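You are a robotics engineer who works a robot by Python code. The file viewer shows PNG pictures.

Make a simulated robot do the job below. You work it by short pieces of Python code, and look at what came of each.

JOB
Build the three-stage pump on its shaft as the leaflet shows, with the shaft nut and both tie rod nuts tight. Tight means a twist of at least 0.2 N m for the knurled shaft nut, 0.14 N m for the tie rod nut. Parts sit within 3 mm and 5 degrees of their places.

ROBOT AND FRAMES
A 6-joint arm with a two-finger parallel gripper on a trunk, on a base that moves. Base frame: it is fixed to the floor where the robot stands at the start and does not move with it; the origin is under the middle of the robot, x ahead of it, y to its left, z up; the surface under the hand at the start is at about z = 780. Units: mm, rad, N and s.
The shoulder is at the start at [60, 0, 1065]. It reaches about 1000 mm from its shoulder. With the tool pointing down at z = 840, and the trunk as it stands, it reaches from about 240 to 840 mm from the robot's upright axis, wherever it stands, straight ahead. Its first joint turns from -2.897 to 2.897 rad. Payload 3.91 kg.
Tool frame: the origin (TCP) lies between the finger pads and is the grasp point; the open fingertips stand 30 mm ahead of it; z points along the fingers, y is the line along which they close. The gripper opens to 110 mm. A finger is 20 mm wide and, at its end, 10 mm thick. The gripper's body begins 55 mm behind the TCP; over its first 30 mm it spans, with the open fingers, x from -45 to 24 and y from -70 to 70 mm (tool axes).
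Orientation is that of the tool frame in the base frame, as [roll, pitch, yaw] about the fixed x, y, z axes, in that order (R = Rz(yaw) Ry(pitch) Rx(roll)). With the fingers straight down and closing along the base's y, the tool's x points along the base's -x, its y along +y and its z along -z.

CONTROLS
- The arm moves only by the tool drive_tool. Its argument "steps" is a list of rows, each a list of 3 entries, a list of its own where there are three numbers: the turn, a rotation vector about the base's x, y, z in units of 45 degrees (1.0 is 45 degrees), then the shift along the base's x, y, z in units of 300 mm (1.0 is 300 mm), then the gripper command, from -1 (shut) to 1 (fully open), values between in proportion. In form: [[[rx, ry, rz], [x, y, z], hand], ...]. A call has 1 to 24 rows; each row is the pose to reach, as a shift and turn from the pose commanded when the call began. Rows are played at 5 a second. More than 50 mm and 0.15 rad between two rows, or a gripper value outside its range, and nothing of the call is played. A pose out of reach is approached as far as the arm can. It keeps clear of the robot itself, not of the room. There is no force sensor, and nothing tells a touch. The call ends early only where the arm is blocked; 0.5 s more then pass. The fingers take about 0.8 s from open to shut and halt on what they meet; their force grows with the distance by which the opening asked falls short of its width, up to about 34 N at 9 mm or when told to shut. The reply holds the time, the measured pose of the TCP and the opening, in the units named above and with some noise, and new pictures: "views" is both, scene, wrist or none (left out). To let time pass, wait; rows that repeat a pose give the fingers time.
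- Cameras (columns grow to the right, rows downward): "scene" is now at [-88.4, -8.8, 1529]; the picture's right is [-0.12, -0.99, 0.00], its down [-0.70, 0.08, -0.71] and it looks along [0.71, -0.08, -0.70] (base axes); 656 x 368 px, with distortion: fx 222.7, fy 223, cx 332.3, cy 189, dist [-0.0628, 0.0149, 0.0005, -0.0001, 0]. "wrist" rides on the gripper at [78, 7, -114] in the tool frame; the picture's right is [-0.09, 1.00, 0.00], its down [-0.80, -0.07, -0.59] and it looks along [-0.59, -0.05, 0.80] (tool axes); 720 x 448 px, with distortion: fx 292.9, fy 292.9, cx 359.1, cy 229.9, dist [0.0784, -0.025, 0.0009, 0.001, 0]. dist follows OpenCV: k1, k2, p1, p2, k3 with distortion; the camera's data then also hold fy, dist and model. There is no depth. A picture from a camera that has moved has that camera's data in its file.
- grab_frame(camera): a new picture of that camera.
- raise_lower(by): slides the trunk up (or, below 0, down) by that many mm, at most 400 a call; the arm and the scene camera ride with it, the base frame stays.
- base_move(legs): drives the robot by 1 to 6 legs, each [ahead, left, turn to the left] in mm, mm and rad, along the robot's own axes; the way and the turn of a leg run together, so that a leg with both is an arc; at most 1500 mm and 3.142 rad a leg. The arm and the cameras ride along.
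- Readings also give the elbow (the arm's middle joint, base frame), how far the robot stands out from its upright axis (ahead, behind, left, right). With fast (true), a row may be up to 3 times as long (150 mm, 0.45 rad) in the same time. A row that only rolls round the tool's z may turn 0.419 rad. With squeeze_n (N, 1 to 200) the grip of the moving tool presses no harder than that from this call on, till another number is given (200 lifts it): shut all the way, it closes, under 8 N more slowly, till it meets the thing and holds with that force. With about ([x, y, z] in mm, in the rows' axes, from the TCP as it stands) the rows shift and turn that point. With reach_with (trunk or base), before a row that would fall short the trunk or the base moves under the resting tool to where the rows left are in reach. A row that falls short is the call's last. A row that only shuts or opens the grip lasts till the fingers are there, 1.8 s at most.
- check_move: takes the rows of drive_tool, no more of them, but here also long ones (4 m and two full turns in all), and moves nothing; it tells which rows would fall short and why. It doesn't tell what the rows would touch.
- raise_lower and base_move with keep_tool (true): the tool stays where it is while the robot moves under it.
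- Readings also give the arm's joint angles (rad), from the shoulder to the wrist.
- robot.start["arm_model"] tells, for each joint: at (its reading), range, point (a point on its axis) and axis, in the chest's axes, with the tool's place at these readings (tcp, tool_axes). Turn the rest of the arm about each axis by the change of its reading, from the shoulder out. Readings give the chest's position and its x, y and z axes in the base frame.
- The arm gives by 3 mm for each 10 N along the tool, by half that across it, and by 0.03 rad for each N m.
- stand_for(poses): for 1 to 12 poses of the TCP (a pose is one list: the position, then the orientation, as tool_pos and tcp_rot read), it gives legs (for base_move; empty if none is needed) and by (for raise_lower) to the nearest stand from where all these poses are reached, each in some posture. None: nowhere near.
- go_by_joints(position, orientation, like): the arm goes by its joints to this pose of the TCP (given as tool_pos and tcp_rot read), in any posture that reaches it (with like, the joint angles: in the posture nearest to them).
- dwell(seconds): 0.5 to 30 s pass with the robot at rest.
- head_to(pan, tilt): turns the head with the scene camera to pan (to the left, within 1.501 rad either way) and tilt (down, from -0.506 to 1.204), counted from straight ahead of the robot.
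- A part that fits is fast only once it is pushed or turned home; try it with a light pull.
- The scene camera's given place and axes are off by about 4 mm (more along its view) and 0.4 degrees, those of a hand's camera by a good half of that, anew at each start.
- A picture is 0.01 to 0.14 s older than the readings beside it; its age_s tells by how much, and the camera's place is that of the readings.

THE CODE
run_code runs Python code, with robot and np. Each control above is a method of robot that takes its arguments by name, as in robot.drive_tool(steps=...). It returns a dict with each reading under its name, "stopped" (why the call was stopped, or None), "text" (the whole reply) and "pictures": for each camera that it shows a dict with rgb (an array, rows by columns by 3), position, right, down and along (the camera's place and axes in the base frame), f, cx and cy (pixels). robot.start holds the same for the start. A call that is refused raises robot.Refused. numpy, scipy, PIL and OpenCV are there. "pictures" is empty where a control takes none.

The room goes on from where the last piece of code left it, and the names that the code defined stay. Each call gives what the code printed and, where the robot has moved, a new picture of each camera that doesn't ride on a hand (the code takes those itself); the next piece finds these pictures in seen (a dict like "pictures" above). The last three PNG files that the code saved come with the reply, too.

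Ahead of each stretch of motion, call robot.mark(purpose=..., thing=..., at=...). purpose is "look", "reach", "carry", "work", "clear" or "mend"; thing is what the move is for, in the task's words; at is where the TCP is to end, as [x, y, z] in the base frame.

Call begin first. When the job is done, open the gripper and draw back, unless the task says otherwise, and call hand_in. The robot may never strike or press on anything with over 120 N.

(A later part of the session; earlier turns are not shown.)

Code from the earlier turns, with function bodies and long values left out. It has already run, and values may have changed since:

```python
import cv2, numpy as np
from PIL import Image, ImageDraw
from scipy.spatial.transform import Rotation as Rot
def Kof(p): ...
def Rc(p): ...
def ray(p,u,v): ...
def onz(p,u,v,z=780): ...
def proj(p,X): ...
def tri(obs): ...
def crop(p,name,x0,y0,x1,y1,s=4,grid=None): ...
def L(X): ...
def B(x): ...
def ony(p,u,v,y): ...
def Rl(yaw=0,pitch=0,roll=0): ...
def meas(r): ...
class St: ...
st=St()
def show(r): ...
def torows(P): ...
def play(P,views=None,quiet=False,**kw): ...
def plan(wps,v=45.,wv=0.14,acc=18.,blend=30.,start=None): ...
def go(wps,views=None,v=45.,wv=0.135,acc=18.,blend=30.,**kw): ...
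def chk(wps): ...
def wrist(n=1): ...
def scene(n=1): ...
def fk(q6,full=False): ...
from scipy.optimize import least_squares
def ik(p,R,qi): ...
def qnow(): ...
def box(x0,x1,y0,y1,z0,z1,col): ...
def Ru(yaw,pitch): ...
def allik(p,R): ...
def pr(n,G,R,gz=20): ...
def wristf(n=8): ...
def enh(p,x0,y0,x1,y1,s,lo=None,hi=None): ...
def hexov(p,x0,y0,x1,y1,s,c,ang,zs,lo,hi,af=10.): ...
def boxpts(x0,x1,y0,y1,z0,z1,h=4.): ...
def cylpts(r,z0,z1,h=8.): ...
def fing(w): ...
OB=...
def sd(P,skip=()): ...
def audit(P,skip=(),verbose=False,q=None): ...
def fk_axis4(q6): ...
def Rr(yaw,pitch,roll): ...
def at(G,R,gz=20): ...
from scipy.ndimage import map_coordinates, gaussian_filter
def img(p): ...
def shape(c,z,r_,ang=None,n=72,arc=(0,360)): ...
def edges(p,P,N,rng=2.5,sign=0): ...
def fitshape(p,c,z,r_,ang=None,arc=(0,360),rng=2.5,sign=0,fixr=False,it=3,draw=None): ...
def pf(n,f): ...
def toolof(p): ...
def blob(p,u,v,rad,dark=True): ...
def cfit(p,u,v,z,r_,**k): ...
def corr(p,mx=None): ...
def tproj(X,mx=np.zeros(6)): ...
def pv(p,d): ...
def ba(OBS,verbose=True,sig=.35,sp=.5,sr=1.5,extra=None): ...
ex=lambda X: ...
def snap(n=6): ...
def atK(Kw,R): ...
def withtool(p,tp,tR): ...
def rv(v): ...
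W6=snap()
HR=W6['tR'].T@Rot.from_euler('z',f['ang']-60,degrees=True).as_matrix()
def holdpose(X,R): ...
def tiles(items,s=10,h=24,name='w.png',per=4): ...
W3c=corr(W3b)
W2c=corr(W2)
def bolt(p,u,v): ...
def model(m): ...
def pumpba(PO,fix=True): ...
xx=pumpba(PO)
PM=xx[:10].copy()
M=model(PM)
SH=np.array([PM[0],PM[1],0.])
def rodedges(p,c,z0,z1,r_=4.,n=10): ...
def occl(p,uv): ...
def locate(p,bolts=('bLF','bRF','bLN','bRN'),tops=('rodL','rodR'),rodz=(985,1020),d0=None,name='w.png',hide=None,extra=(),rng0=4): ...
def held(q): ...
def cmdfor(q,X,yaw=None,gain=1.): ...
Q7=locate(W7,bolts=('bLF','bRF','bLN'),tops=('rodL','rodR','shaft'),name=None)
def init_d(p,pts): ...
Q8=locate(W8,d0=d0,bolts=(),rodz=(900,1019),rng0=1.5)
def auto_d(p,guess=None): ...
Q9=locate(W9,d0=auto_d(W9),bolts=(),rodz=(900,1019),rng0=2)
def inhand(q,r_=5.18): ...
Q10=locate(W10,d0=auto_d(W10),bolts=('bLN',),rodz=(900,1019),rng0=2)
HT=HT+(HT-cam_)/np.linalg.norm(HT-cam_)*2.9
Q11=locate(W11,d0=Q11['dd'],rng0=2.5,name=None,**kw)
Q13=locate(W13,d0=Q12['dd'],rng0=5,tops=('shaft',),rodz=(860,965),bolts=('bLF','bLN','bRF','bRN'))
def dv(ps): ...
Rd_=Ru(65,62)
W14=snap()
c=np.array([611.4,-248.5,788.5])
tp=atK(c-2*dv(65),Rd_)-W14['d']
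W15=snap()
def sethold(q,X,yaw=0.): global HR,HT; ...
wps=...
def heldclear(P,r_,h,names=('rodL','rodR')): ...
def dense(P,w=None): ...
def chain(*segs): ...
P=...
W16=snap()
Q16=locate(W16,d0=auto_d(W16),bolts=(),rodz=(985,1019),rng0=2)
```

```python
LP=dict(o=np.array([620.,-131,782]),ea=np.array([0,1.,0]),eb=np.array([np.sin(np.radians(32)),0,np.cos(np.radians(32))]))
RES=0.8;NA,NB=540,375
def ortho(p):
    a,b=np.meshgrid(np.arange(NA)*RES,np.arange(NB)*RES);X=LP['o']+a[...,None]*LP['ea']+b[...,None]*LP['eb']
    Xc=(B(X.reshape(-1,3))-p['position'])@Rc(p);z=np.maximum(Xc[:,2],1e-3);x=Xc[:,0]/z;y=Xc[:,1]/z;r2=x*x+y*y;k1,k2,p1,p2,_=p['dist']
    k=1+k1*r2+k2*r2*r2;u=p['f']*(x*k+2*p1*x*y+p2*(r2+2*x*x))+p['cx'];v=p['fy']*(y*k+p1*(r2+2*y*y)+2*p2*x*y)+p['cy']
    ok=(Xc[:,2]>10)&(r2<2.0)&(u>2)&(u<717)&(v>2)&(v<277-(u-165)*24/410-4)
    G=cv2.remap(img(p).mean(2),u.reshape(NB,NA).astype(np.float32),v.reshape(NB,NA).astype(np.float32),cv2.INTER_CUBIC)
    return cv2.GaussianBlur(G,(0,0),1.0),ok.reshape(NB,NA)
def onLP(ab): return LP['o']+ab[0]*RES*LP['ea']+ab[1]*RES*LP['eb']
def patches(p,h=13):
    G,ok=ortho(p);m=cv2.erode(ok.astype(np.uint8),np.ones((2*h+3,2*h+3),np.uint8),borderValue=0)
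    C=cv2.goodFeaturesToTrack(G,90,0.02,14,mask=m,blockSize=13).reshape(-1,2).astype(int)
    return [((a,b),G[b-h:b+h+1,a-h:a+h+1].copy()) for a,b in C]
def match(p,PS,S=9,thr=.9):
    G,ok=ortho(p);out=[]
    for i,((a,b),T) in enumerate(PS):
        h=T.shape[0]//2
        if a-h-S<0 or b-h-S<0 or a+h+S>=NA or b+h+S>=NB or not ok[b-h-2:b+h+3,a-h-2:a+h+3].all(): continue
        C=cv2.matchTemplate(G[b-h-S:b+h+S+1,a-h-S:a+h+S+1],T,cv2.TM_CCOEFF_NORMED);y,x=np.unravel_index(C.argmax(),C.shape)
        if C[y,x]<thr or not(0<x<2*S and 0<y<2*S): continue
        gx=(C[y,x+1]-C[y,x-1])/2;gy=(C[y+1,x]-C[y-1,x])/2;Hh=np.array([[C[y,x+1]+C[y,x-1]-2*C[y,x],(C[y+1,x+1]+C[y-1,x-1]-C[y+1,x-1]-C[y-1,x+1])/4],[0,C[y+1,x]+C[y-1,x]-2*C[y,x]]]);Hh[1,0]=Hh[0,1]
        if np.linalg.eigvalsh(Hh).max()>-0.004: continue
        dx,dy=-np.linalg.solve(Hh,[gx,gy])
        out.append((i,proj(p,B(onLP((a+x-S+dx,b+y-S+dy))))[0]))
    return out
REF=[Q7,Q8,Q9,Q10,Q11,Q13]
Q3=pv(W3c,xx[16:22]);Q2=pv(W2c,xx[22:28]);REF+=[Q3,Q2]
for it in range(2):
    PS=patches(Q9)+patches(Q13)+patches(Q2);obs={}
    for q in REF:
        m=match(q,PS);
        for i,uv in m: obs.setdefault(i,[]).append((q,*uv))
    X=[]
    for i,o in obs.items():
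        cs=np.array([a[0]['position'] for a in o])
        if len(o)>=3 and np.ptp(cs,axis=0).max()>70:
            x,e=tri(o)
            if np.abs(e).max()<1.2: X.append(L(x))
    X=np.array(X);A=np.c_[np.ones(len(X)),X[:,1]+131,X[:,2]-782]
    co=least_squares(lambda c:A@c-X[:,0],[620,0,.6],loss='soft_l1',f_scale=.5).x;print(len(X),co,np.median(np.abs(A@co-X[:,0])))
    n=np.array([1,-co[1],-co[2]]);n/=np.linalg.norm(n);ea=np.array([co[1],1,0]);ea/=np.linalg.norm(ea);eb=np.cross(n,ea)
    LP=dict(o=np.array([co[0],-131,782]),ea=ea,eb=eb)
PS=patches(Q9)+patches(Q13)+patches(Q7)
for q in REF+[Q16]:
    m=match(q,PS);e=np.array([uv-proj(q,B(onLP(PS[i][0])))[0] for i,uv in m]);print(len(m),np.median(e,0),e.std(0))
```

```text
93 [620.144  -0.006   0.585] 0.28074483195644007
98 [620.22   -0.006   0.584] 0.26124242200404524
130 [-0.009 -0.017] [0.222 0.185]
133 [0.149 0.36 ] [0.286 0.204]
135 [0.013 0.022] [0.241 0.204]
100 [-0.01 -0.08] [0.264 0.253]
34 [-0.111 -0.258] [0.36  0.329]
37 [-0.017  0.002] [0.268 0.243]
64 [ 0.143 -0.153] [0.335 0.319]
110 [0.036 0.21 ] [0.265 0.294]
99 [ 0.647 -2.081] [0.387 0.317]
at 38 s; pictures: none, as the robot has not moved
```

```python
def locate(p,bolts=(),tops=('rodL','rodR'),rodz=(940,1019),name='w.png',extra=(),rng0=2.5,hide=None):
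    d=np.zeros(6);I=img(p);pri=np.array([2.]*3+[5.]*3);LX=np.zeros((0,3));LU=np.zeros((0,2))
    for it in range(2):
        m=match(pv(p,d),PS)
        if len(m)>=6:
            LX=np.array([onLP(PS[i][0]) for i,_ in m]);LU=np.array([uv for _,uv in m]);ls=.35*np.sqrt(max(1,len(m)/15))
            d=least_squares(lambda x:np.r_[((proj(pv(p,x),B(LX))-LU)/ls).ravel(),x/pri],d,loss='cauchy',diff_step=1e-3).x
    if len(LX)==0: d=auto_d(p)
    dl=d.copy()
    for it,rng in enumerate((rng0,1.8,1.2,1.0)):
        q=pv(p,d);S=[]
        for k in('rodL','rodR'):
            if rodz:
                P,N=rodedges(q,M[k],*rodz,n=16);S.append((P,N,np.tile([0,0,1.],(len(P),1))))
        for k in tops:
            a0=np.degrees(np.arctan2(*(M[k]-L(q['position']))[1::-1]))
            P,N=shape(M[k],M[k][2],3.0,n=14,arc=(a0-55,a0+60));S.append((P,N,np.cross([0,0,1],N)))
        for k in bolts:
            P,N=shape(M[k],M[k][2],6.15,ang=PM[2]);S.append((P[1::3],N[1::3],np.cross([0,0,1],N[1::3])))
        for P,N in extra: S.append((P,N,np.cross([0,0,1],N)))
        P,N,T=[np.vstack([s[i] for s in S]) for i in range(3)]
        uv=proj(q,B(P));ok=occl(p,uv)&(((B(P)-q['position'])@q['along'])>15)
        if hide is not None: ok&=~hide(uv)
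        P,N,T,uv=P[ok],N[ok],T[ok],uv[ok]
        t=proj(q,B(P+.1*T))-uv;t/=np.linalg.norm(t,axis=1)[:,None];n=np.c_[t[:,1],-t[:,0]]
        s=np.arange(-rng-1,rng+1.01,.1);Q=uv[:,None]+n[:,None]*s[None,:,None]
        Vv=np.stack([map_coordinates(I[...,c],[Q[...,1],Q[...,0]],order=1,mode='nearest') for c in range(3)],-1)
        G=np.linalg.norm(gaussian_filter(Vv,(0,5,0),order=(0,1,0)),axis=2)*10
        k=G[:,10:-10].argmax(1)+10;E=uv+n*s[k][:,None];g=G[np.arange(len(k)),k];wt=np.clip(g/25,0,1)
        def fn(x):
            q=pv(p,x);return np.r_[((proj(q,B(P))-E)*n).sum(1)*wt/.5,((proj(q,B(LX))-LU)/ls).ravel() if len(LX) else [],x/pri]
        so=least_squares(fn,d,loss='cauchy',diff_step=1e-3);d=so.x
    q=pv(p,d);print('locate leaf',len(LX),dl.round(1),'all',d.round(1),'n',len(P),'med res',np.median(np.abs(so.fun[:len(P)]*.5)).round(2))
    Rd=Rot.from_rotvec(d[3:]/1000).as_matrix();cam=L(p['position'])
    q['tR']=Rd@p['tR'];q['tp']=cam+d[:3]+Rd@(p['tp']-cam);q['dd']=d
    if name:
        im=crop(p,name,100,0,620,280,3);dr=ImageDraw.Draw(im)
        for a,b in(proj(q,B(P))-[100,0]+.5)*3: dr.ellipse([a-1,b-1,a+1,b+1],fill=(255,0,0))
        im.save(name)
    return q
Q16=locate(W16,rodz=(965,1019),name=None);X,_=held(Q16)
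pf('spigot',fitshape(Q16,X,X[2],30.5,rng=2,arc=(150,340)))
p1,R1=cmdfor(Q16,SH+[0,0,884],gain=.6)
P=plan([(p1,R1,0)],v=20,acc=9);audit(dense(P,73),skip=('imp',))
r=play(P)
W17=snap();Q17=locate(W17,rodz=(890,975),tops=('shaft',),bolts=('bLN',));held(Q17)
```

```text
locate leaf 100 [-0.2  0.3  0.5 -2.8  0.2 -4.2] all [-1.   0.6  1.1 -4.1 -0.4 -5.6] n 69 med res 0.21
held at [520.58 -33.11 977.26] off axis [-1.4  -0.52] tilt mrad [-3.4 -0.5] yaw -0.2
spigot {'c': array([520.55, -33.09]), 'r': np.float64(30.49), 'ang': np.float64(0.0), 'uv': array([360.94, 177.9 ]), 'rms': 0.14}
rows 21 q end [27. 57. 90. 72. 68. 36.] maxstep [0. 1. 0. 0. 0. 1.] lim margin [137.  61.  60.  92.  44. 125.] min|q5| 68.0
{'fing-rodR': 11.0, 'body-rodR': 11.5, 'fing-base': 18.8, 'cam-rodR': 23.5, 'wrist-rodR': 28.2, 'fing-shaft': 29.7}
t 40.2 pos [512.5 -54.2 883.4] err [-0.6 -0.2  0.7] roterr [-0.    -0.001  0.001] w 72.8 stop None q [0.48, 0.99, 0.0, 1.578, 1.258, 1.189, 0.621]
cam-derived tool [511.7 -54.1 883.7] d [-1.3 -0.   1. ] dr [-0.001 -0.003  0.003]
locate leaf 48 [ 0.8 -0.2  0.3 -2.7 -0.4 -2.7] all [ 0.6  0.2  0.9 -4.1  0.9 -4.2] n 58 med res 0.2
held at [522.79 -32.52 884.2 ] off axis [0.81 0.07] tilt mrad [-3.3 -0. ] yaw -0.2
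at 40 s; pictures: scene, w.png
```

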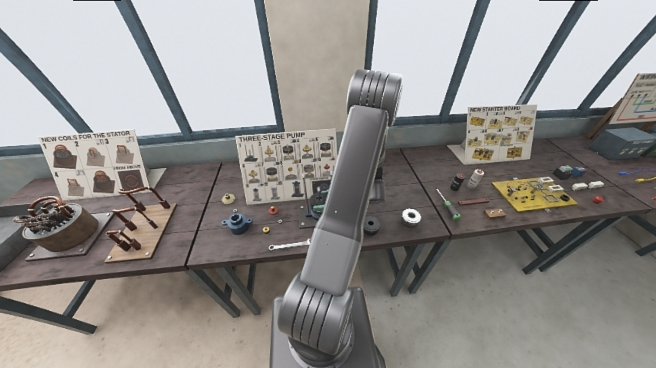

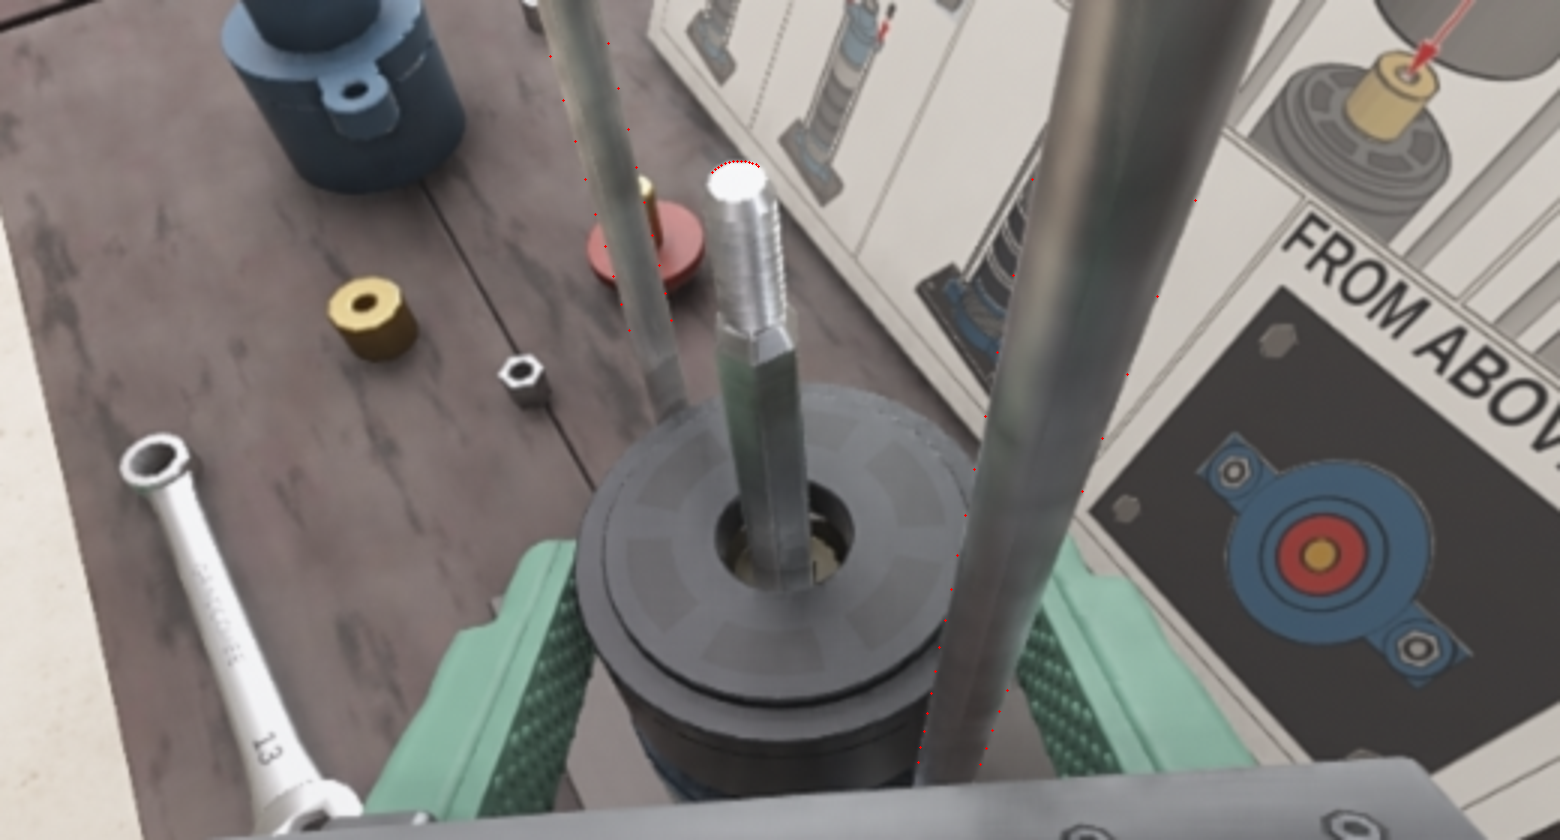

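```python
p1,R1=cmdfor(Q17,SH+[0,0,868.5],gain=.5)
P=plan([(np.r_[p1[:2],st.p[2]-2],R1,0),(p1,R1,0)],v=5,wv=.05,acc=6,blend=1)
r=play(P)
W18=snap();Q18=locate(W18,rodz=(880,965),tops=('shaft',),bolts=());X,_=held(Q18)
pf('spigot',fitshape(Q18,X,X[2],30.5,rng=2,arc=(150,340)))
```

```text
t 41.2 pos [512.2 -53.7 870.7] err [-0.1  0.4  3.7] roterr [-0.    -0.003  0.003] w 72.8 stop None q [0.483, 1.023, 0.0, 1.571, 1.265, 1.183, 0.593]
cam-derived tool [511.4 -54.1 870.7] d [-0.9 -0.   3.7] dr [-0.004 -0.004  0.004]
locate leaf 34 [-0.6 -0.7  0.3 -1.2  0.3 -4.3] all [-0.9 -0.5  0.3 -1.7 -0.6 -4.6] n 43 med res 0.2
held at [521.14 -33.05 870.86] off axis [-0.85 -0.46] tilt mrad [-1.6 -3.3] yaw -0.2
spigot {'c': array([521.13, -33.02]), 'r': np.float64(30.53), 'ang': np.float64(0.0), 'uv': array([360.97, 177.87]), 'rms': 0.23}
at 41 s; pictures: scene, w.png
```

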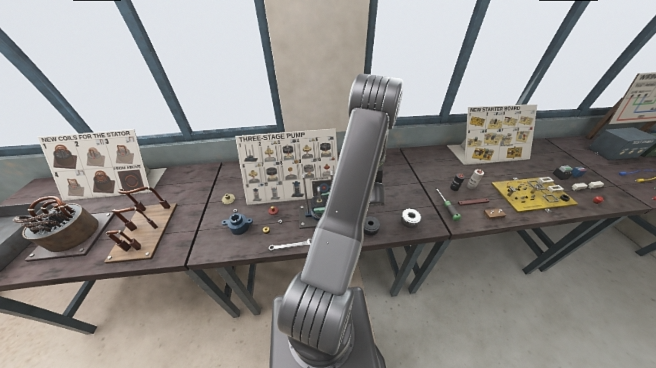

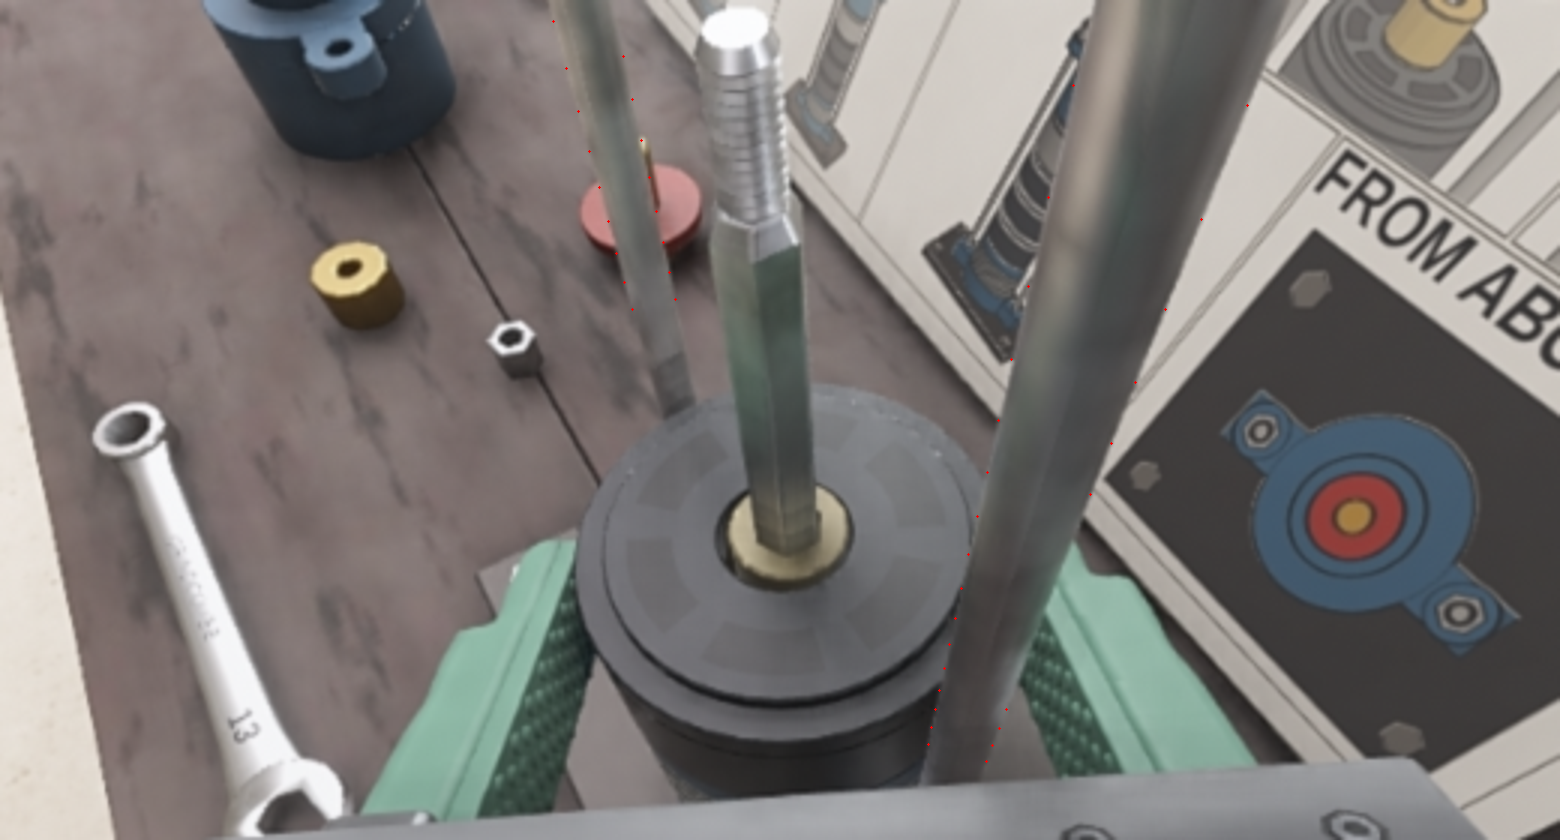

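```python
o=[(Q7,*blob(Q7,135.3,10.7,5)),(Q8,*blob(Q8,130,33.7,5)),(Q9,*blob(Q9,113.3,16,5)),(Q16,*blob(Q16,329,20.3,5)),(Q3,*blob(Q3,610.5,211.3,5))]
X,e=tri(o);IL=L(X);print(IL,e)
for q in(Q7,Q8,Q9,Q16,Q3):
    best=min([fitshape(q,IL,IL[2],5.25,ang=a,rng=1.5,sign=1) for a in(0,20,40)],key=lambda f:f['rms']);pf('hex',best)
OB.update(impL=(IL[0],IL[1],28,810),stack=(*SH[:2],37,872),head=(498.6,299,38,826),headtop=(498.6,299,23,848),lug1=(496.6,249.3,11,822),lug2=(500.6,348.8,11,822),red=(572,168,20,812),knurl=(466,187.6,15,796))
OB.pop('imp',None)
def planq(wps,q_start,q_end,start,s0=0.,s1=1.,v=45.,wv=.135,acc=.35,blend=40):
    """positions by way points, the wrist's three joints blended evenly on the way"""
    K=[np.array(start[0],float)]+[np.array(p,float) for p,_ in wps];Wd=[start[2]]+[w for _,w in wps]
    d=np.r_[0,np.cumsum([np.linalg.norm(b-a) for a,b in zip(K[:-1],K[1:])])];N=int(d[-1]/3);s=np.linspace(0,d[-1],N)
    pts=np.stack([np.interp(s,d,[k[i] for k in K]) for i in range(3)],1);ws=np.interp(s,d,Wd);sm=pts.copy()
    for i in range(N):
        h=int(min(blend/3,i,N-1-i));sm[i]=pts[i-h:i+h+1].mean(0)
    u=np.clip((s/d[-1]-s0)/(s1-s0),0,1);u=.5*u+.5*(3*u*u-2*u**3);q=np.array(q_start,float);Rs=[]
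    for i in range(N):
        q[3:]=q_start[3:]+(q_end[3:]-q_start[3:])*u[i]
        q[:3]=least_squares(lambda x:fk(np.r_[x,q[3:]])[0]-sm[i],q[:3],method='lm').x;Rs.append(fk(q)[1])
    c=np.r_[0,np.cumsum([max(np.linalg.norm(sm[i+1]-sm[i])/v,np.linalg.norm(Rot.from_matrix(Rs[i+1]@Rs[i].T).as_rotvec())/wv) for i in range(N-1)])]
    g=np.linspace(0,c[-1],2000);gm=(g[1:]+g[:-1])/2;vel=np.minimum(1,np.sqrt(2*acc*np.minimum(gm,c[-1]-gm)));t=np.r_[0,np.cumsum(np.diff(g)/vel)]
    n=int(np.ceil(t[-1]));fi=np.interp(np.interp(np.arange(1,n+1)/n*t[-1],t,g),c,np.arange(N));out=[]
    for f in fi:
        i=min(int(f),N-2);a=f-i;out.append((sm[i]*(1-a)+sm[i+1]*a,rv(Rot.from_matrix(Rs[i+1]@Rs[i].T).as_rotvec()*a)@Rs[i],ws[i]))
    return out
for ps in(-25,-10,5):
    R_=Ru(ps,50);p_=atK((IL[0],IL[1],793),R_);q_,e=ik(p_,R_,np.radians([-41,70,78,-99,28,-48]));print(ps);audit([(p_,R_,40)],skip=('impL',),q=q_)
for ps in(-10,-25,-40):
    R_=Ru(ps,50);q_,e=ik(atK(SH+[0,0,975],R_),R_,np.radians([-5,30,123,-110,25,-50]));print('pump',ps);audit([(atK(SH+[0,0,z],R_),R_,19) for z in np.linspace(975,886,8)],skip=('shaft','stack'),q=q_)
```

```text
[666.994 382.836 803.418] [array([1., 1.]), array([0.1, 0.3]), array([0.7, 0.9]), array([-0.5, -0.9]), array([0.6, 0.8])]
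hex {'c': array([668.38, 385.97]), 'r': np.float64(4.93), 'ang': np.float64(18.7), 'uv': array([135.04,  10.36]), 'rms': 0.1}
hex {'c': array([667.49, 383.75]), 'r': np.float64(5.02), 'ang': np.float64(11.6), 'uv': array([129.67,  33.89]), 'rms': 0.09}
hex {'c': array([667.91, 384.65]), 'r': np.float64(4.98), 'ang': np.float64(14.1), 'uv': array([112.81,  15.82]), 'rms': 0.07}
hex {'c': array([667.88, 386.63]), 'r': np.float64(4.68), 'ang': np.float64(12.9), 'uv': array([328.46,  19.83]), 'rms': 0.1}
hex {'c': array([667.96, 384.21]), 'r': np.float64(4.87), 'ang': np.float64(7.3), 'uv': array([610.65, 211.26]), 'rms': 0.14}
-25
rows 1 q end [-47.  75.  65. -73.  50. -52.] maxstep  lim margin [117.  43.  63.  91.  65. 120.] min|q5| 50.0
{'fing-table': 12.6, 'body-lug2': 34.2, 'body-table': 40.4, 'body-head': 41.0, 'body-headtop': 54.4, 'wrist-table': 57.6}
-10
rows 1 q end [-43.  72.  75. -94.  38. -45.] maxstep  lim margin [121.  46.  73.  70.  77. 127.] min|q5| 38.0
{'fing-table': 12.6, 'body-head': 24.3, 'fore-headtop': 33.3, 'body-headtop': 35.1, 'body-lug2': 40.2, 'body-table': 40.4}
5
rows 1 q end [ -37.   70.   81. -122.   28.  -33.] maxstep  lim margin [127.  48.  71.  42.  87. 139.] min|q5| 28.0
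{'fing-table': 12.6, 'fore-headtop': 18.1, 'body-head': 29.5, 'wrist-headtop': 35.6, 'fore-head': 40.0, 'body-table': 40.4}
pump -10
rows 8 q end [  13.   44.  124. -184.   38.    1.] maxstep [0. 3. 1. 1. 3. 1.] lim margin [151.  74.  28. -23.  77. 167.] min|q5| 19.0
{'fing-rodL': 20.7, 'fing-rodR': 25.7, 'body-rodL': 30.6, 'fing-base': 44.6, 'wrist-rodL': 48.5, 'body-rodR': 48.6}
pump -25
rows 8 q end [   3.   45.  126. -155.   42.   -5.] maxstep [0. 2. 0. 3. 2. 3.] lim margin [161.  73.  25.   9.  73. 153.] min|q5| 29.0
{'fing-rodL': 16.7, 'body-rodL': 18.1, 'fing-rodR': 23.2, 'wrist-rodL': 35.5, 'cam-rodL': 41.5, 'fing-base': 44.6}
pump -40
rows 8 q end [  -7.   46.  125. -126.   44.  -10.] maxstep [1. 2. 0. 3. 1. 3.] lim margin [154.  72.  27.  38.  71. 142.] min|q5| 38.0
{'body-rodL': 7.2, 'fing-rodL': 9.6, 'wrist-rodL': 22.8, 'fing-rodR': 23.2, 'cam-rodL': 33.7, 'fing-base': 44.6}
at 41 s; pictures: none, as the robot has not moved
```

```python
Rg=Ru(-16,50);pre=atK((666,381,793+50),Rg);q_end,e=ik(pre,Rg,np.radians([-43,70,75,-85,42,-48]))
p1=st.p+[0,0,3];P=[(p1,st.R,73),(p1,st.R,90)]
P1=plan([(p1-dv(65)*78+[0,0,14],st.R,90)],start=P[-1],acc=30)
P+=P1;qs=audit(dense(P),skip=('stack',))
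P2=planq([((430,-135,915),90),((390,-60,975),80),((400,120,990),70),((520,340,950),56),(pre,56)],qs,q_end,P[-1],s0=0.0,s1=.95)
audit(P2,q=qs)
print(len(P),len(P2))
for p,R,w in P2[::3]: print(p.round(0),R[:,2].round(2),R[:,0].round(2))
```

```text
rows 15 q end [37. 57. 88. 65. 73. 35.] maxstep [2. 0. 0. 1. 1. 0.] lim margin [127.  59.  62.  91.  42. 137.] min|q5| 68.0
{'fing-base': 4.1, 'fing-rodR': 11.3, 'body-rodR': 11.9, 'cam-rodR': 24.1, 'wrist-rodR': 28.9, 'fing-shaft': 30.4}
rows 42 q end [-45.  68.  74. -81.  43. -53.] maxstep [4. 5. 5. 6. 1. 4.] lim margin [111.  50.  48.  83.  42. 119.] min|q5| 43.0
{'fing-rodR': 30.3, 'fing-impL': 32.6, 'body-rodR': 38.7, 'body-rodL': 38.8, 'fing-leaflet': 43.9, 'body-headtop': 48.4}
5 42
[ 472. -126.  889.] [ 0.37  0.8  -0.48] [0.19 0.44 0.88]
[ 419. -113.  932.] [ 0.23  0.76 -0.61] [0.01 0.62 0.78]
[399. -75. 962.] [ 0.05  0.69 -0.73] [-0.3   0.7   0.64]
[392. -38. 976.] [-0.11  0.56 -0.82] [-0.59  0.62  0.51]
[393.  -0. 980.] [-0.22  0.41 -0.89] [-0.83  0.41  0.39]
[395.  37. 983.] [-0.27  0.22 -0.94] [-0.95  0.1   0.3 ]
[397.  73. 986.] [-0.25  0.04 -0.97] [-0.94 -0.25  0.23]
[402. 110. 988.] [-0.17 -0.12 -0.98] [-0.8  -0.57  0.21]
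[415. 148. 985.] [-0.04 -0.25 -0.97] [-0.54 -0.81  0.23]
[437. 188. 978.] [ 0.12 -0.34 -0.93] [-0.22 -0.93  0.31]
[461. 233. 970.] [ 0.29 -0.37 -0.88] [ 0.12 -0.9   0.42]
[489. 284. 960.] [ 0.47 -0.34 -0.82] [ 0.41 -0.74  0.54]
[530. 339. 943.] [ 0.62 -0.27 -0.74] [ 0.6  -0.45  0.66]
[622. 376. 887.] [ 0.73 -0.21 -0.65] [ 0.64 -0.15  0.76]
at 41 s; pictures: none, as the robot has not moved
```

```python
robot.mark(purpose='clear',thing='first diffuser',at=B(P[-1][0]).tolist())
r=play(P+P2[:18])
W19=snap(4)
robot.mark(purpose='reach',thing='second impeller',at=B(atK((666,381,793),Rg)).tolist())
r=play(P2[18:])
W20=snap()
crop(W19,'w1.png',100,0,620,280,3,20)
crop(W20,'w.png',0,0,720,300,2,20)
for z in(806,808,810):
    f=min([fitshape(W20,L(onz(W20,*blob(W20,*proj(W20,B((666,381,808)))[0],14),z)),z,5.25,ang=a,rng=2,sign=1) for a in(0,12,24)],key=lambda f:f['rms']);pf(('hex',z),f)
    pf('disc',fitshape(W20,f['c'],z-19.7,27.7,arc=(-100,70)))
```

```text
t 47.6 pos [396.1  62.  984.8] err [-0.6  0.8 -0.3] roterr [-0.002  0.002  0.003] w 73.6 stop None q [-0.267, 0.492, 0.0, 1.808, 0.188, 1.084, 0.037]
cam-derived tool [395.8  60.7 985.1] d [-1.  -0.4  0. ] dr [-0.     0.001  0.006]
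t 53.4 pos [650.7 385.8 870.1] err [0.9 0.2 0.5] roterr [-0.002 -0.001  0.002] w 55.7 stop None q [-0.789, 1.176, 0.0, 1.3, -1.414, 0.75, -0.918]
cam-derived tool [648.6 384.4 869.1] d [-1.2 -1.2 -0.5] dr [-0.004  0.001  0.002]
('hex', 806) {'c': array([666.35, 378.35]), 'r': np.float64(5.24), 'ang': np.float64(12.0), 'uv': array([367.44, 218.41]), 'rms': 0.11}
disc {'c': array([666.22, 378.51]), 'r': np.float64(27.95), 'ang': np.float64(0.0), 'uv': array([368.21, 225.69]), 'rms': 0.14}
('hex', 808) {'c': array([665.78, 378.49]), 'r': np.float64(5.19), 'ang': np.float64(11.9), 'uv': array([367.44, 218.42]), 'rms': 0.11}
disc {'c': array([665.72, 378.62]), 'r': np.float64(27.69), 'ang': np.float64(0.0), 'uv': array([368.21, 225.68]), 'rms': 0.14}
('hex', 810) {'c': array([665.23, 378.61]), 'r': np.float64(5.13), 'ang': np.float64(12.0), 'uv': array([367.44, 218.41]), 'rms': 0.11}
disc {'c': array([665.21, 378.73]), 'r': np.float64(27.43), 'ang': np.float64(0.0), 'uv': array([368.22, 225.69]), 'rms': 0.14}
at 53 s; pictures: scene, w1.png, w.png
```

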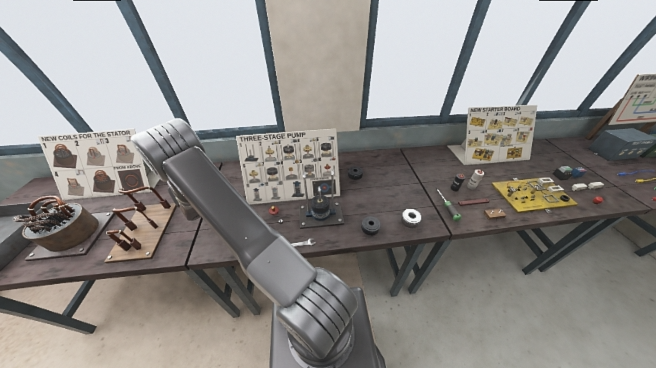

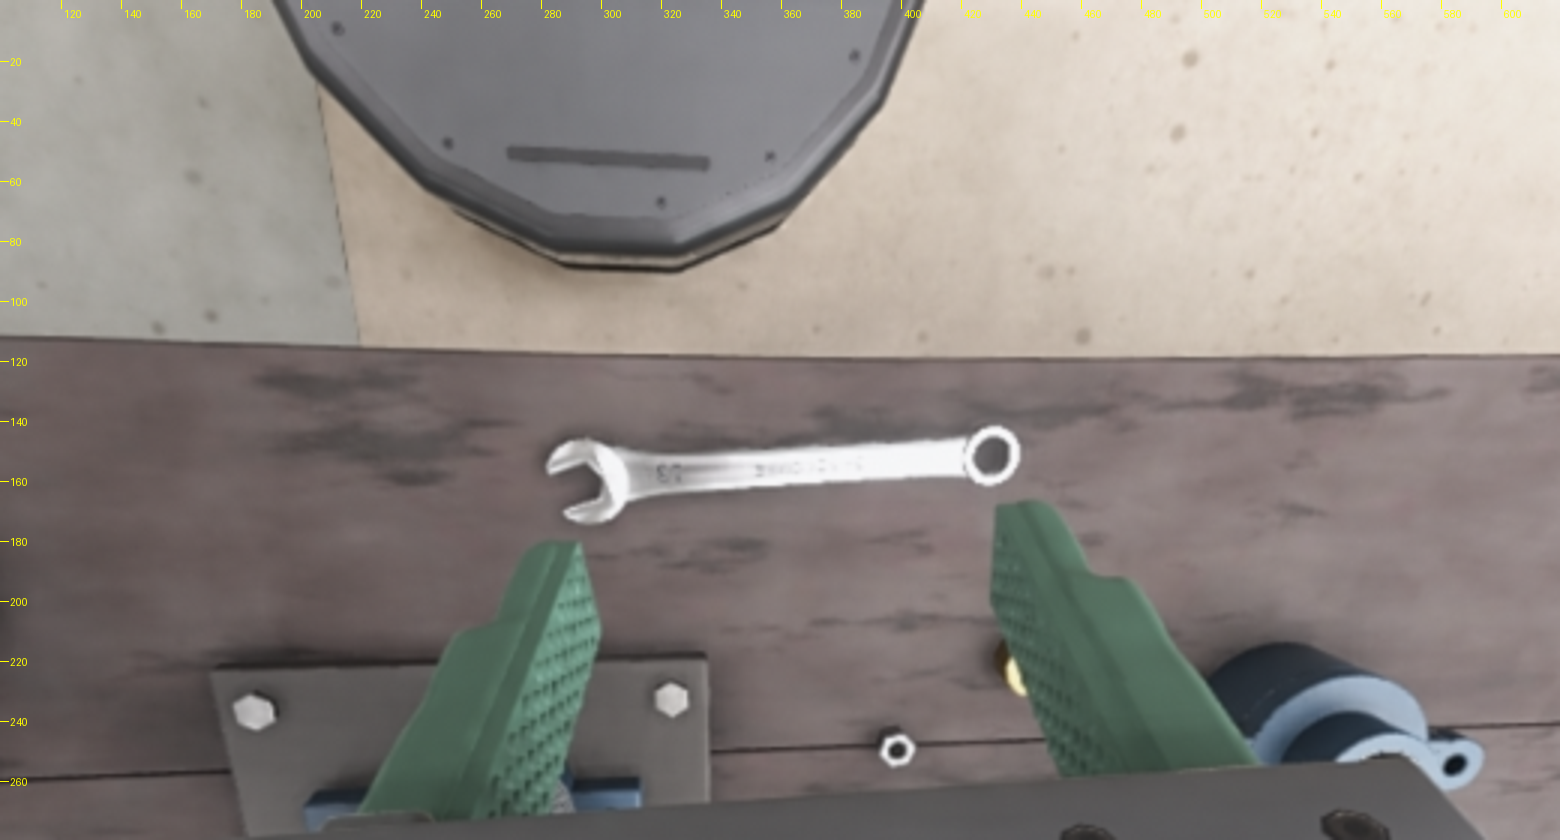

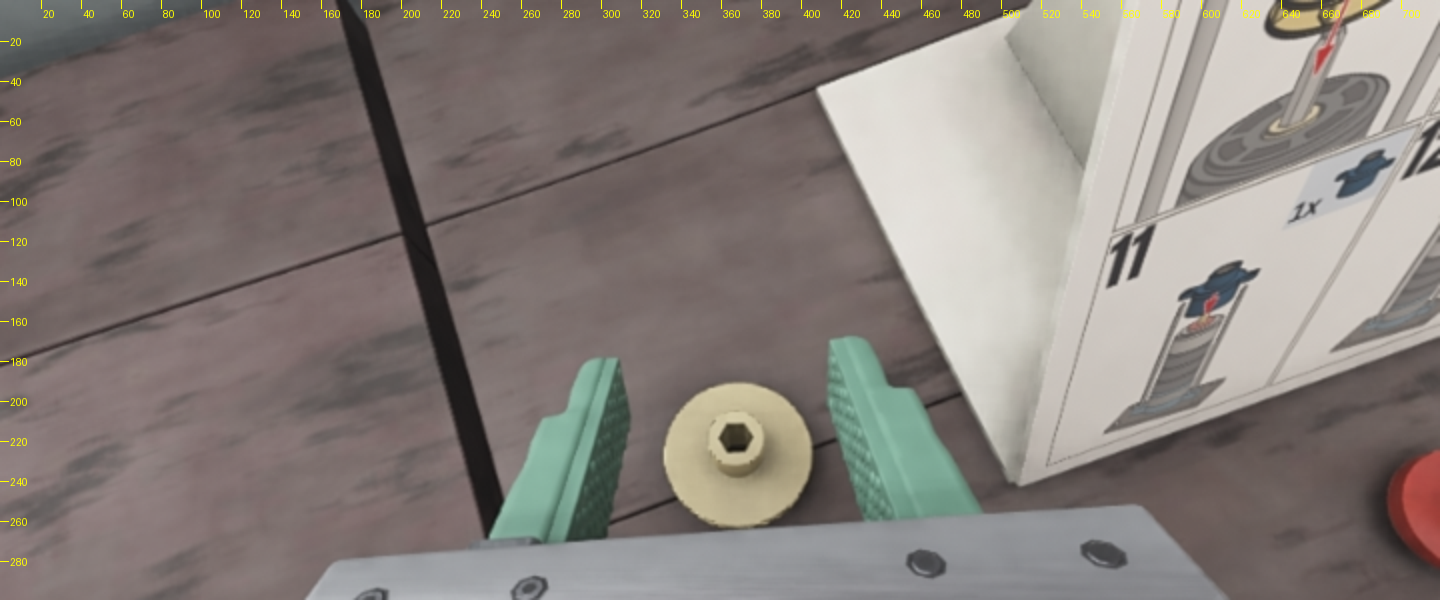

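```python
Kw=np.array([666.05,378.45,792.5]);tp=atK(Kw,Rg)-W20['d'];print(tp-st.p)
P=plan([(tp+[0,0,20],Rg,40),(tp,Rg,32)],acc=12,blend=10)+[(tp,Rg,0)]
r=play(P)
W21=snap()
crop(W21,'w.png',290,130,440,275,8,10)
for z in(805,807,809):
    f=fitshape(W21,L(onz(W21,*blob(W21,*proj(W21,B((*Kw[:2],807)))[0],14),z)),z,5.25,ang=12,rng=2,sign=1);pf(('hex',z),f)
pf('ref first',fitshape(W6,(622.9,-366.1),807.25,5.25,ang=45,sign=1))
```

```text
[  1.254  -1.346 -50.012]
t 55.3 pos [652.3 383.9 818.2] err [ 1.2 -0.4 -1.3] roterr [ 0.001  0.001 -0.002] w 19.0 stop None q [-0.777, 1.269, 0.0, 1.272, -1.489, 0.733, -0.826]
cam-derived tool [650.5 384.8 819.2] d [-0.6  0.5 -0.4] dr [-0.001  0.003 -0.001]
('hex', 805) {'c': array([666.45, 380.27]), 'r': np.float64(5.4), 'ang': np.float64(12.5), 'uv': array([362.57, 197.26]), 'rms': 0.08}
('hex', 807) {'c': array([665.74, 380.42]), 'r': np.float64(5.32), 'ang': np.float64(12.3), 'uv': array([362.56, 197.27]), 'rms': 0.08}
('hex', 809) {'c': array([665.03, 380.55]), 'r': np.float64(5.25), 'ang': np.float64(12.4), 'uv': array([362.56, 197.26]), 'rms': 0.08}
ref first {'c': array([ 623.01, -366.11]), 'r': np.float64(5.28), 'ang': np.float64(45.1), 'uv': array([362.46, 195.66]), 'rms': 0.11}
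at 55 s; pictures: scene, w.png
```

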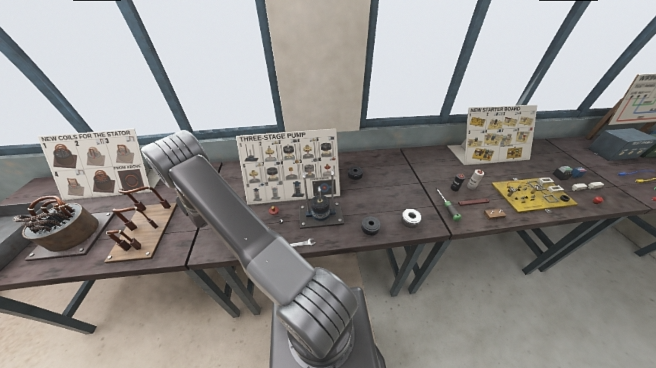

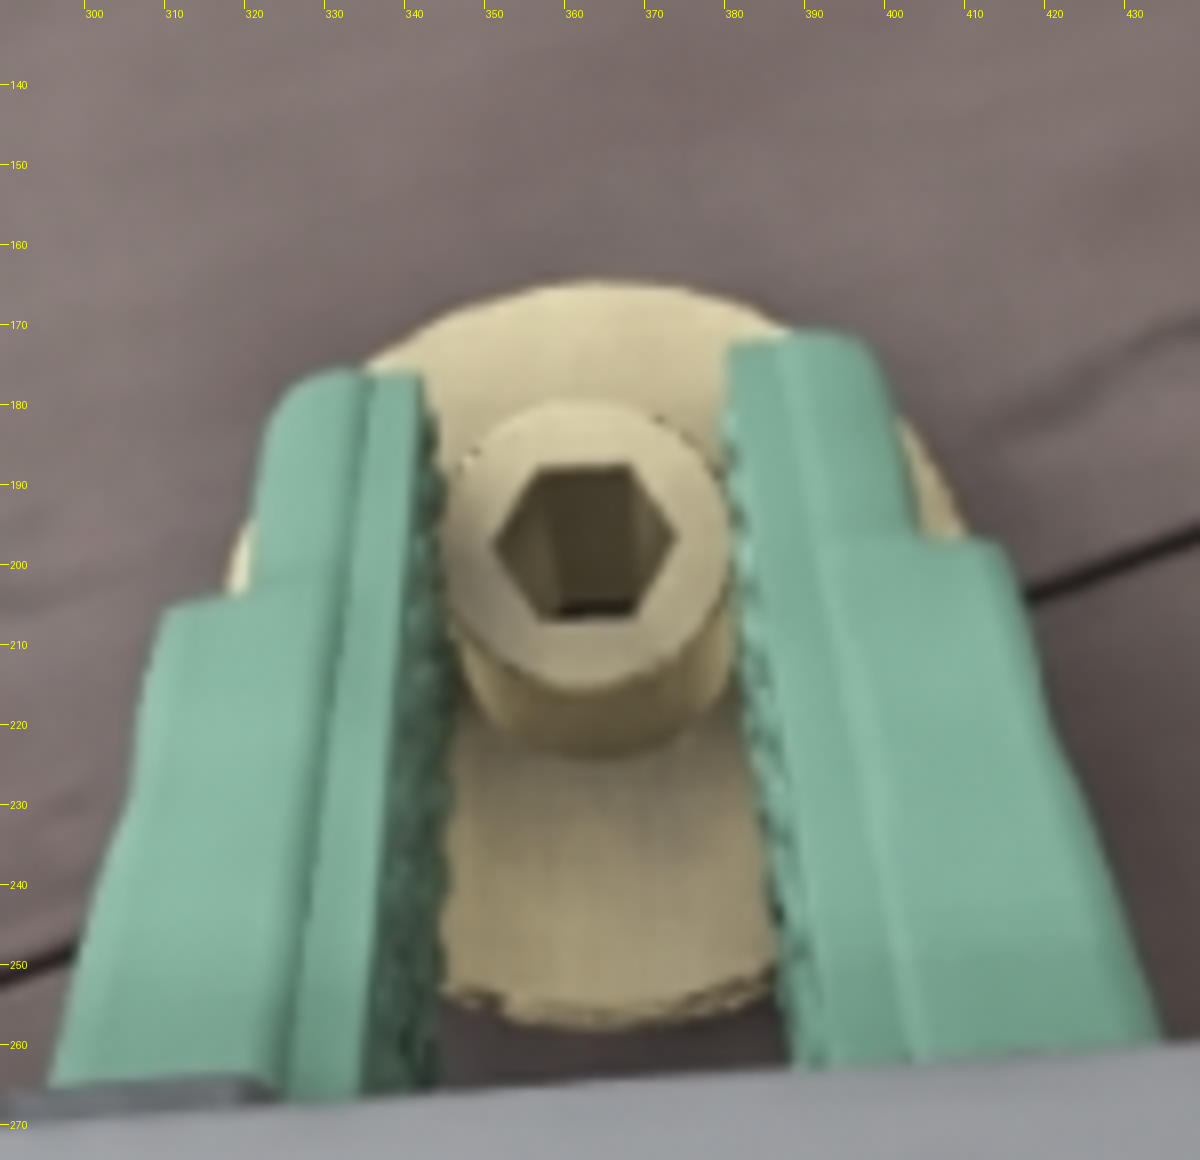

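```python
sethold(W21,(665.35,380.49,808.1),12.35);del OB['impL']
Rp=Ru(-28,50)
wps=[(holdpose((660,380,890),Rg),Rg,0),(holdpose((480,200,975),Ru(-24,50)),Ru(-24,50),0),(holdpose(SH-85*dv(-28)+[0,0,988],Rp),Rp,0),(holdpose(SH+[0,0,986],Rp),Rp,0)]
P=plan(wps,acc=14);audit(dense(P,19));heldclear(P,28,30,('rodL','rodR','shaft','headtop'))
print(np.array([p+R@HT for p,R,w in P]).round(0))
```

```text
HT [ 1.52   0.003 18.992]
rows 51 q end [  -0.   30.  127. -135.   31.  -21.] maxstep [3. 2. 3. 4. 1. 2.] lim margin [118.  45.  16.  29.  69. 118.] min|q5| 31.0
{'fing-rodL': 15.5, 'fing-table': 15.6, 'fing-rodR': 22.4, 'fing-shaft': 23.9, 'body-head': 28.4, 'body-rodL': 28.7}
held clearance 9.5
[[665. 380. 818.]
 [664. 380. 840.]
 [660. 379. 874.]
 [639. 359. 900.]
 [609. 329. 914.]
 [579. 299. 928.]
 [548. 268. 943.]
 [518. 238. 957.]
 [490. 207. 970.]
 [474. 167. 977.]
 [467. 123. 980.]
 [459.  78. 983.]
 [452.  34. 986.]
 [464.  -0. 987.]
 [495. -18. 987.]
 [514. -28. 986.]
 [522. -33. 986.]]
at 55 s; pictures: none, as the robot has not moved
```

```python
P=plan(wps[:-1]+[(holdpose(SH+[0,0,983],Rp),Rp,0)],acc=14);heldclear(P,28,30,('rodL','rodR','shaft'))
robot.mark(purpose='carry',thing='second impeller',at=B(holdpose(SH+[0,0,902.8],Rp)).tolist())
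r=play(P)
W22=snap();Q22=locate(W22,rodz=(900,1019));held(Q22);inhand(Q22,5.28)
```

```text
held clearance 6.5
t 59.9 pos [509.7 -24.8 994.5] err [1.4 0.5 0.5] roterr [ 0.     0.004 -0.   ] w 19.0 stop None q [-0.007, 0.532, 0.0, 2.215, -2.363, 0.548, -0.363]
cam-derived tool [507.1 -24.1 993.1] d [-1.2  1.2 -1. ] dr [-0.002  0.008  0.002]
locate leaf 112 [ 0.4  1.6  1.7 -4.   0.3 -3.2] all [ 0.6  1.8  2.1 -4.3  1.4 -3.5] n 75 med res 0.1
held at [521.1  -30.43 984.05] off axis [-0.89  2.17] tilt mrad [-6.7  5.8] yaw 0.3
in hand uv [362.53 197.12] r 5.27 ang -0.2 rms 0.08
at 60 s; pictures: scene, w.png
```

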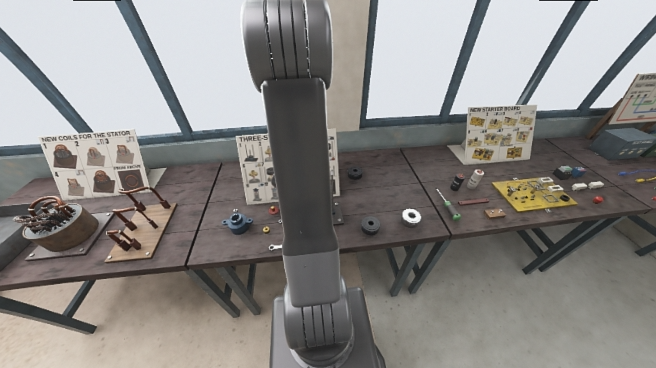

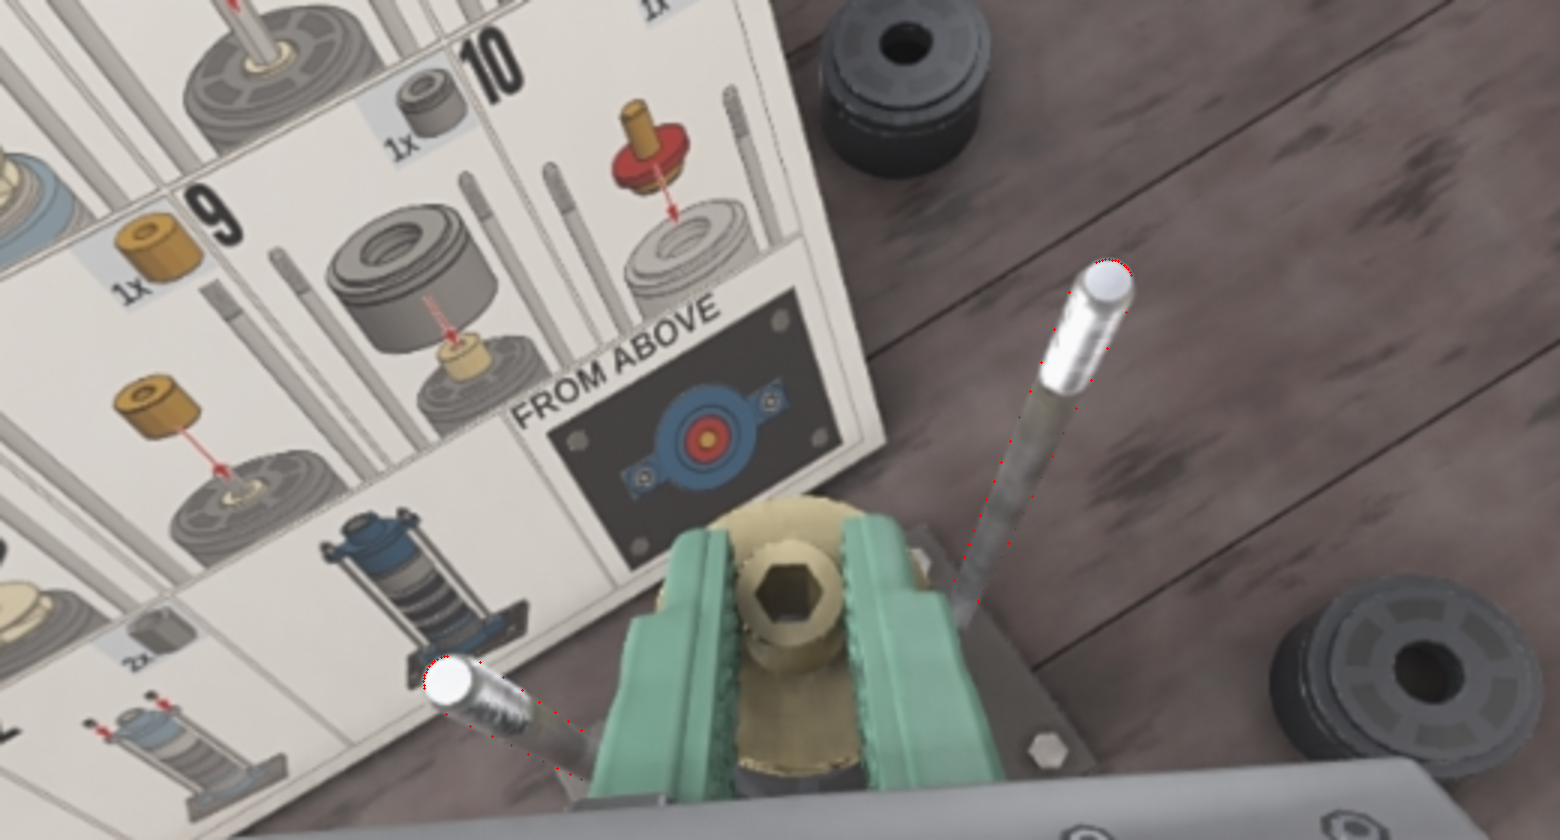

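```python
p1,R1=cmdfor(Q22,SH+[0,0,965],PM[2],gain=.7)
P=plan([(np.r_[p1[:2],st.p[2]-3],R1,0),(p1,R1,0)],v=5,wv=.05,acc=6,blend=1)
r=play(P)
W23=snap();Q23=locate(W23,rodz=(900,1019));held(Q23);inhand(Q23,5.28)
```

```text
t 61.1 pos [509.5 -26.8 975.4] err [0.4 0.7 0.4] roterr [ 0.002 -0.    -0.002] w 19.0 stop None q [0.016, 0.59, 0.0, 2.215, -2.47, 0.588, -0.26]
cam-derived tool [509.1 -25.7 976.1] d [-0.   1.9  1.1] dr [0.    0.001 0.001]
locate leaf 106 [-0.5  1.8  0.2 -3.7  2.7 -3.4] all [-0.4  1.9  0.5 -3.5  3.7 -3.8] n 81 med res 0.1
held at [521.86 -31.72 965.46] off axis [-0.12  0.88] tilt mrad [ 1.1 -2.6] yaw 0.3
in hand uv [362.55 197.18] r 5.3 ang -0.6 rms 0.1
at 61 s; pictures: scene, w.png
```

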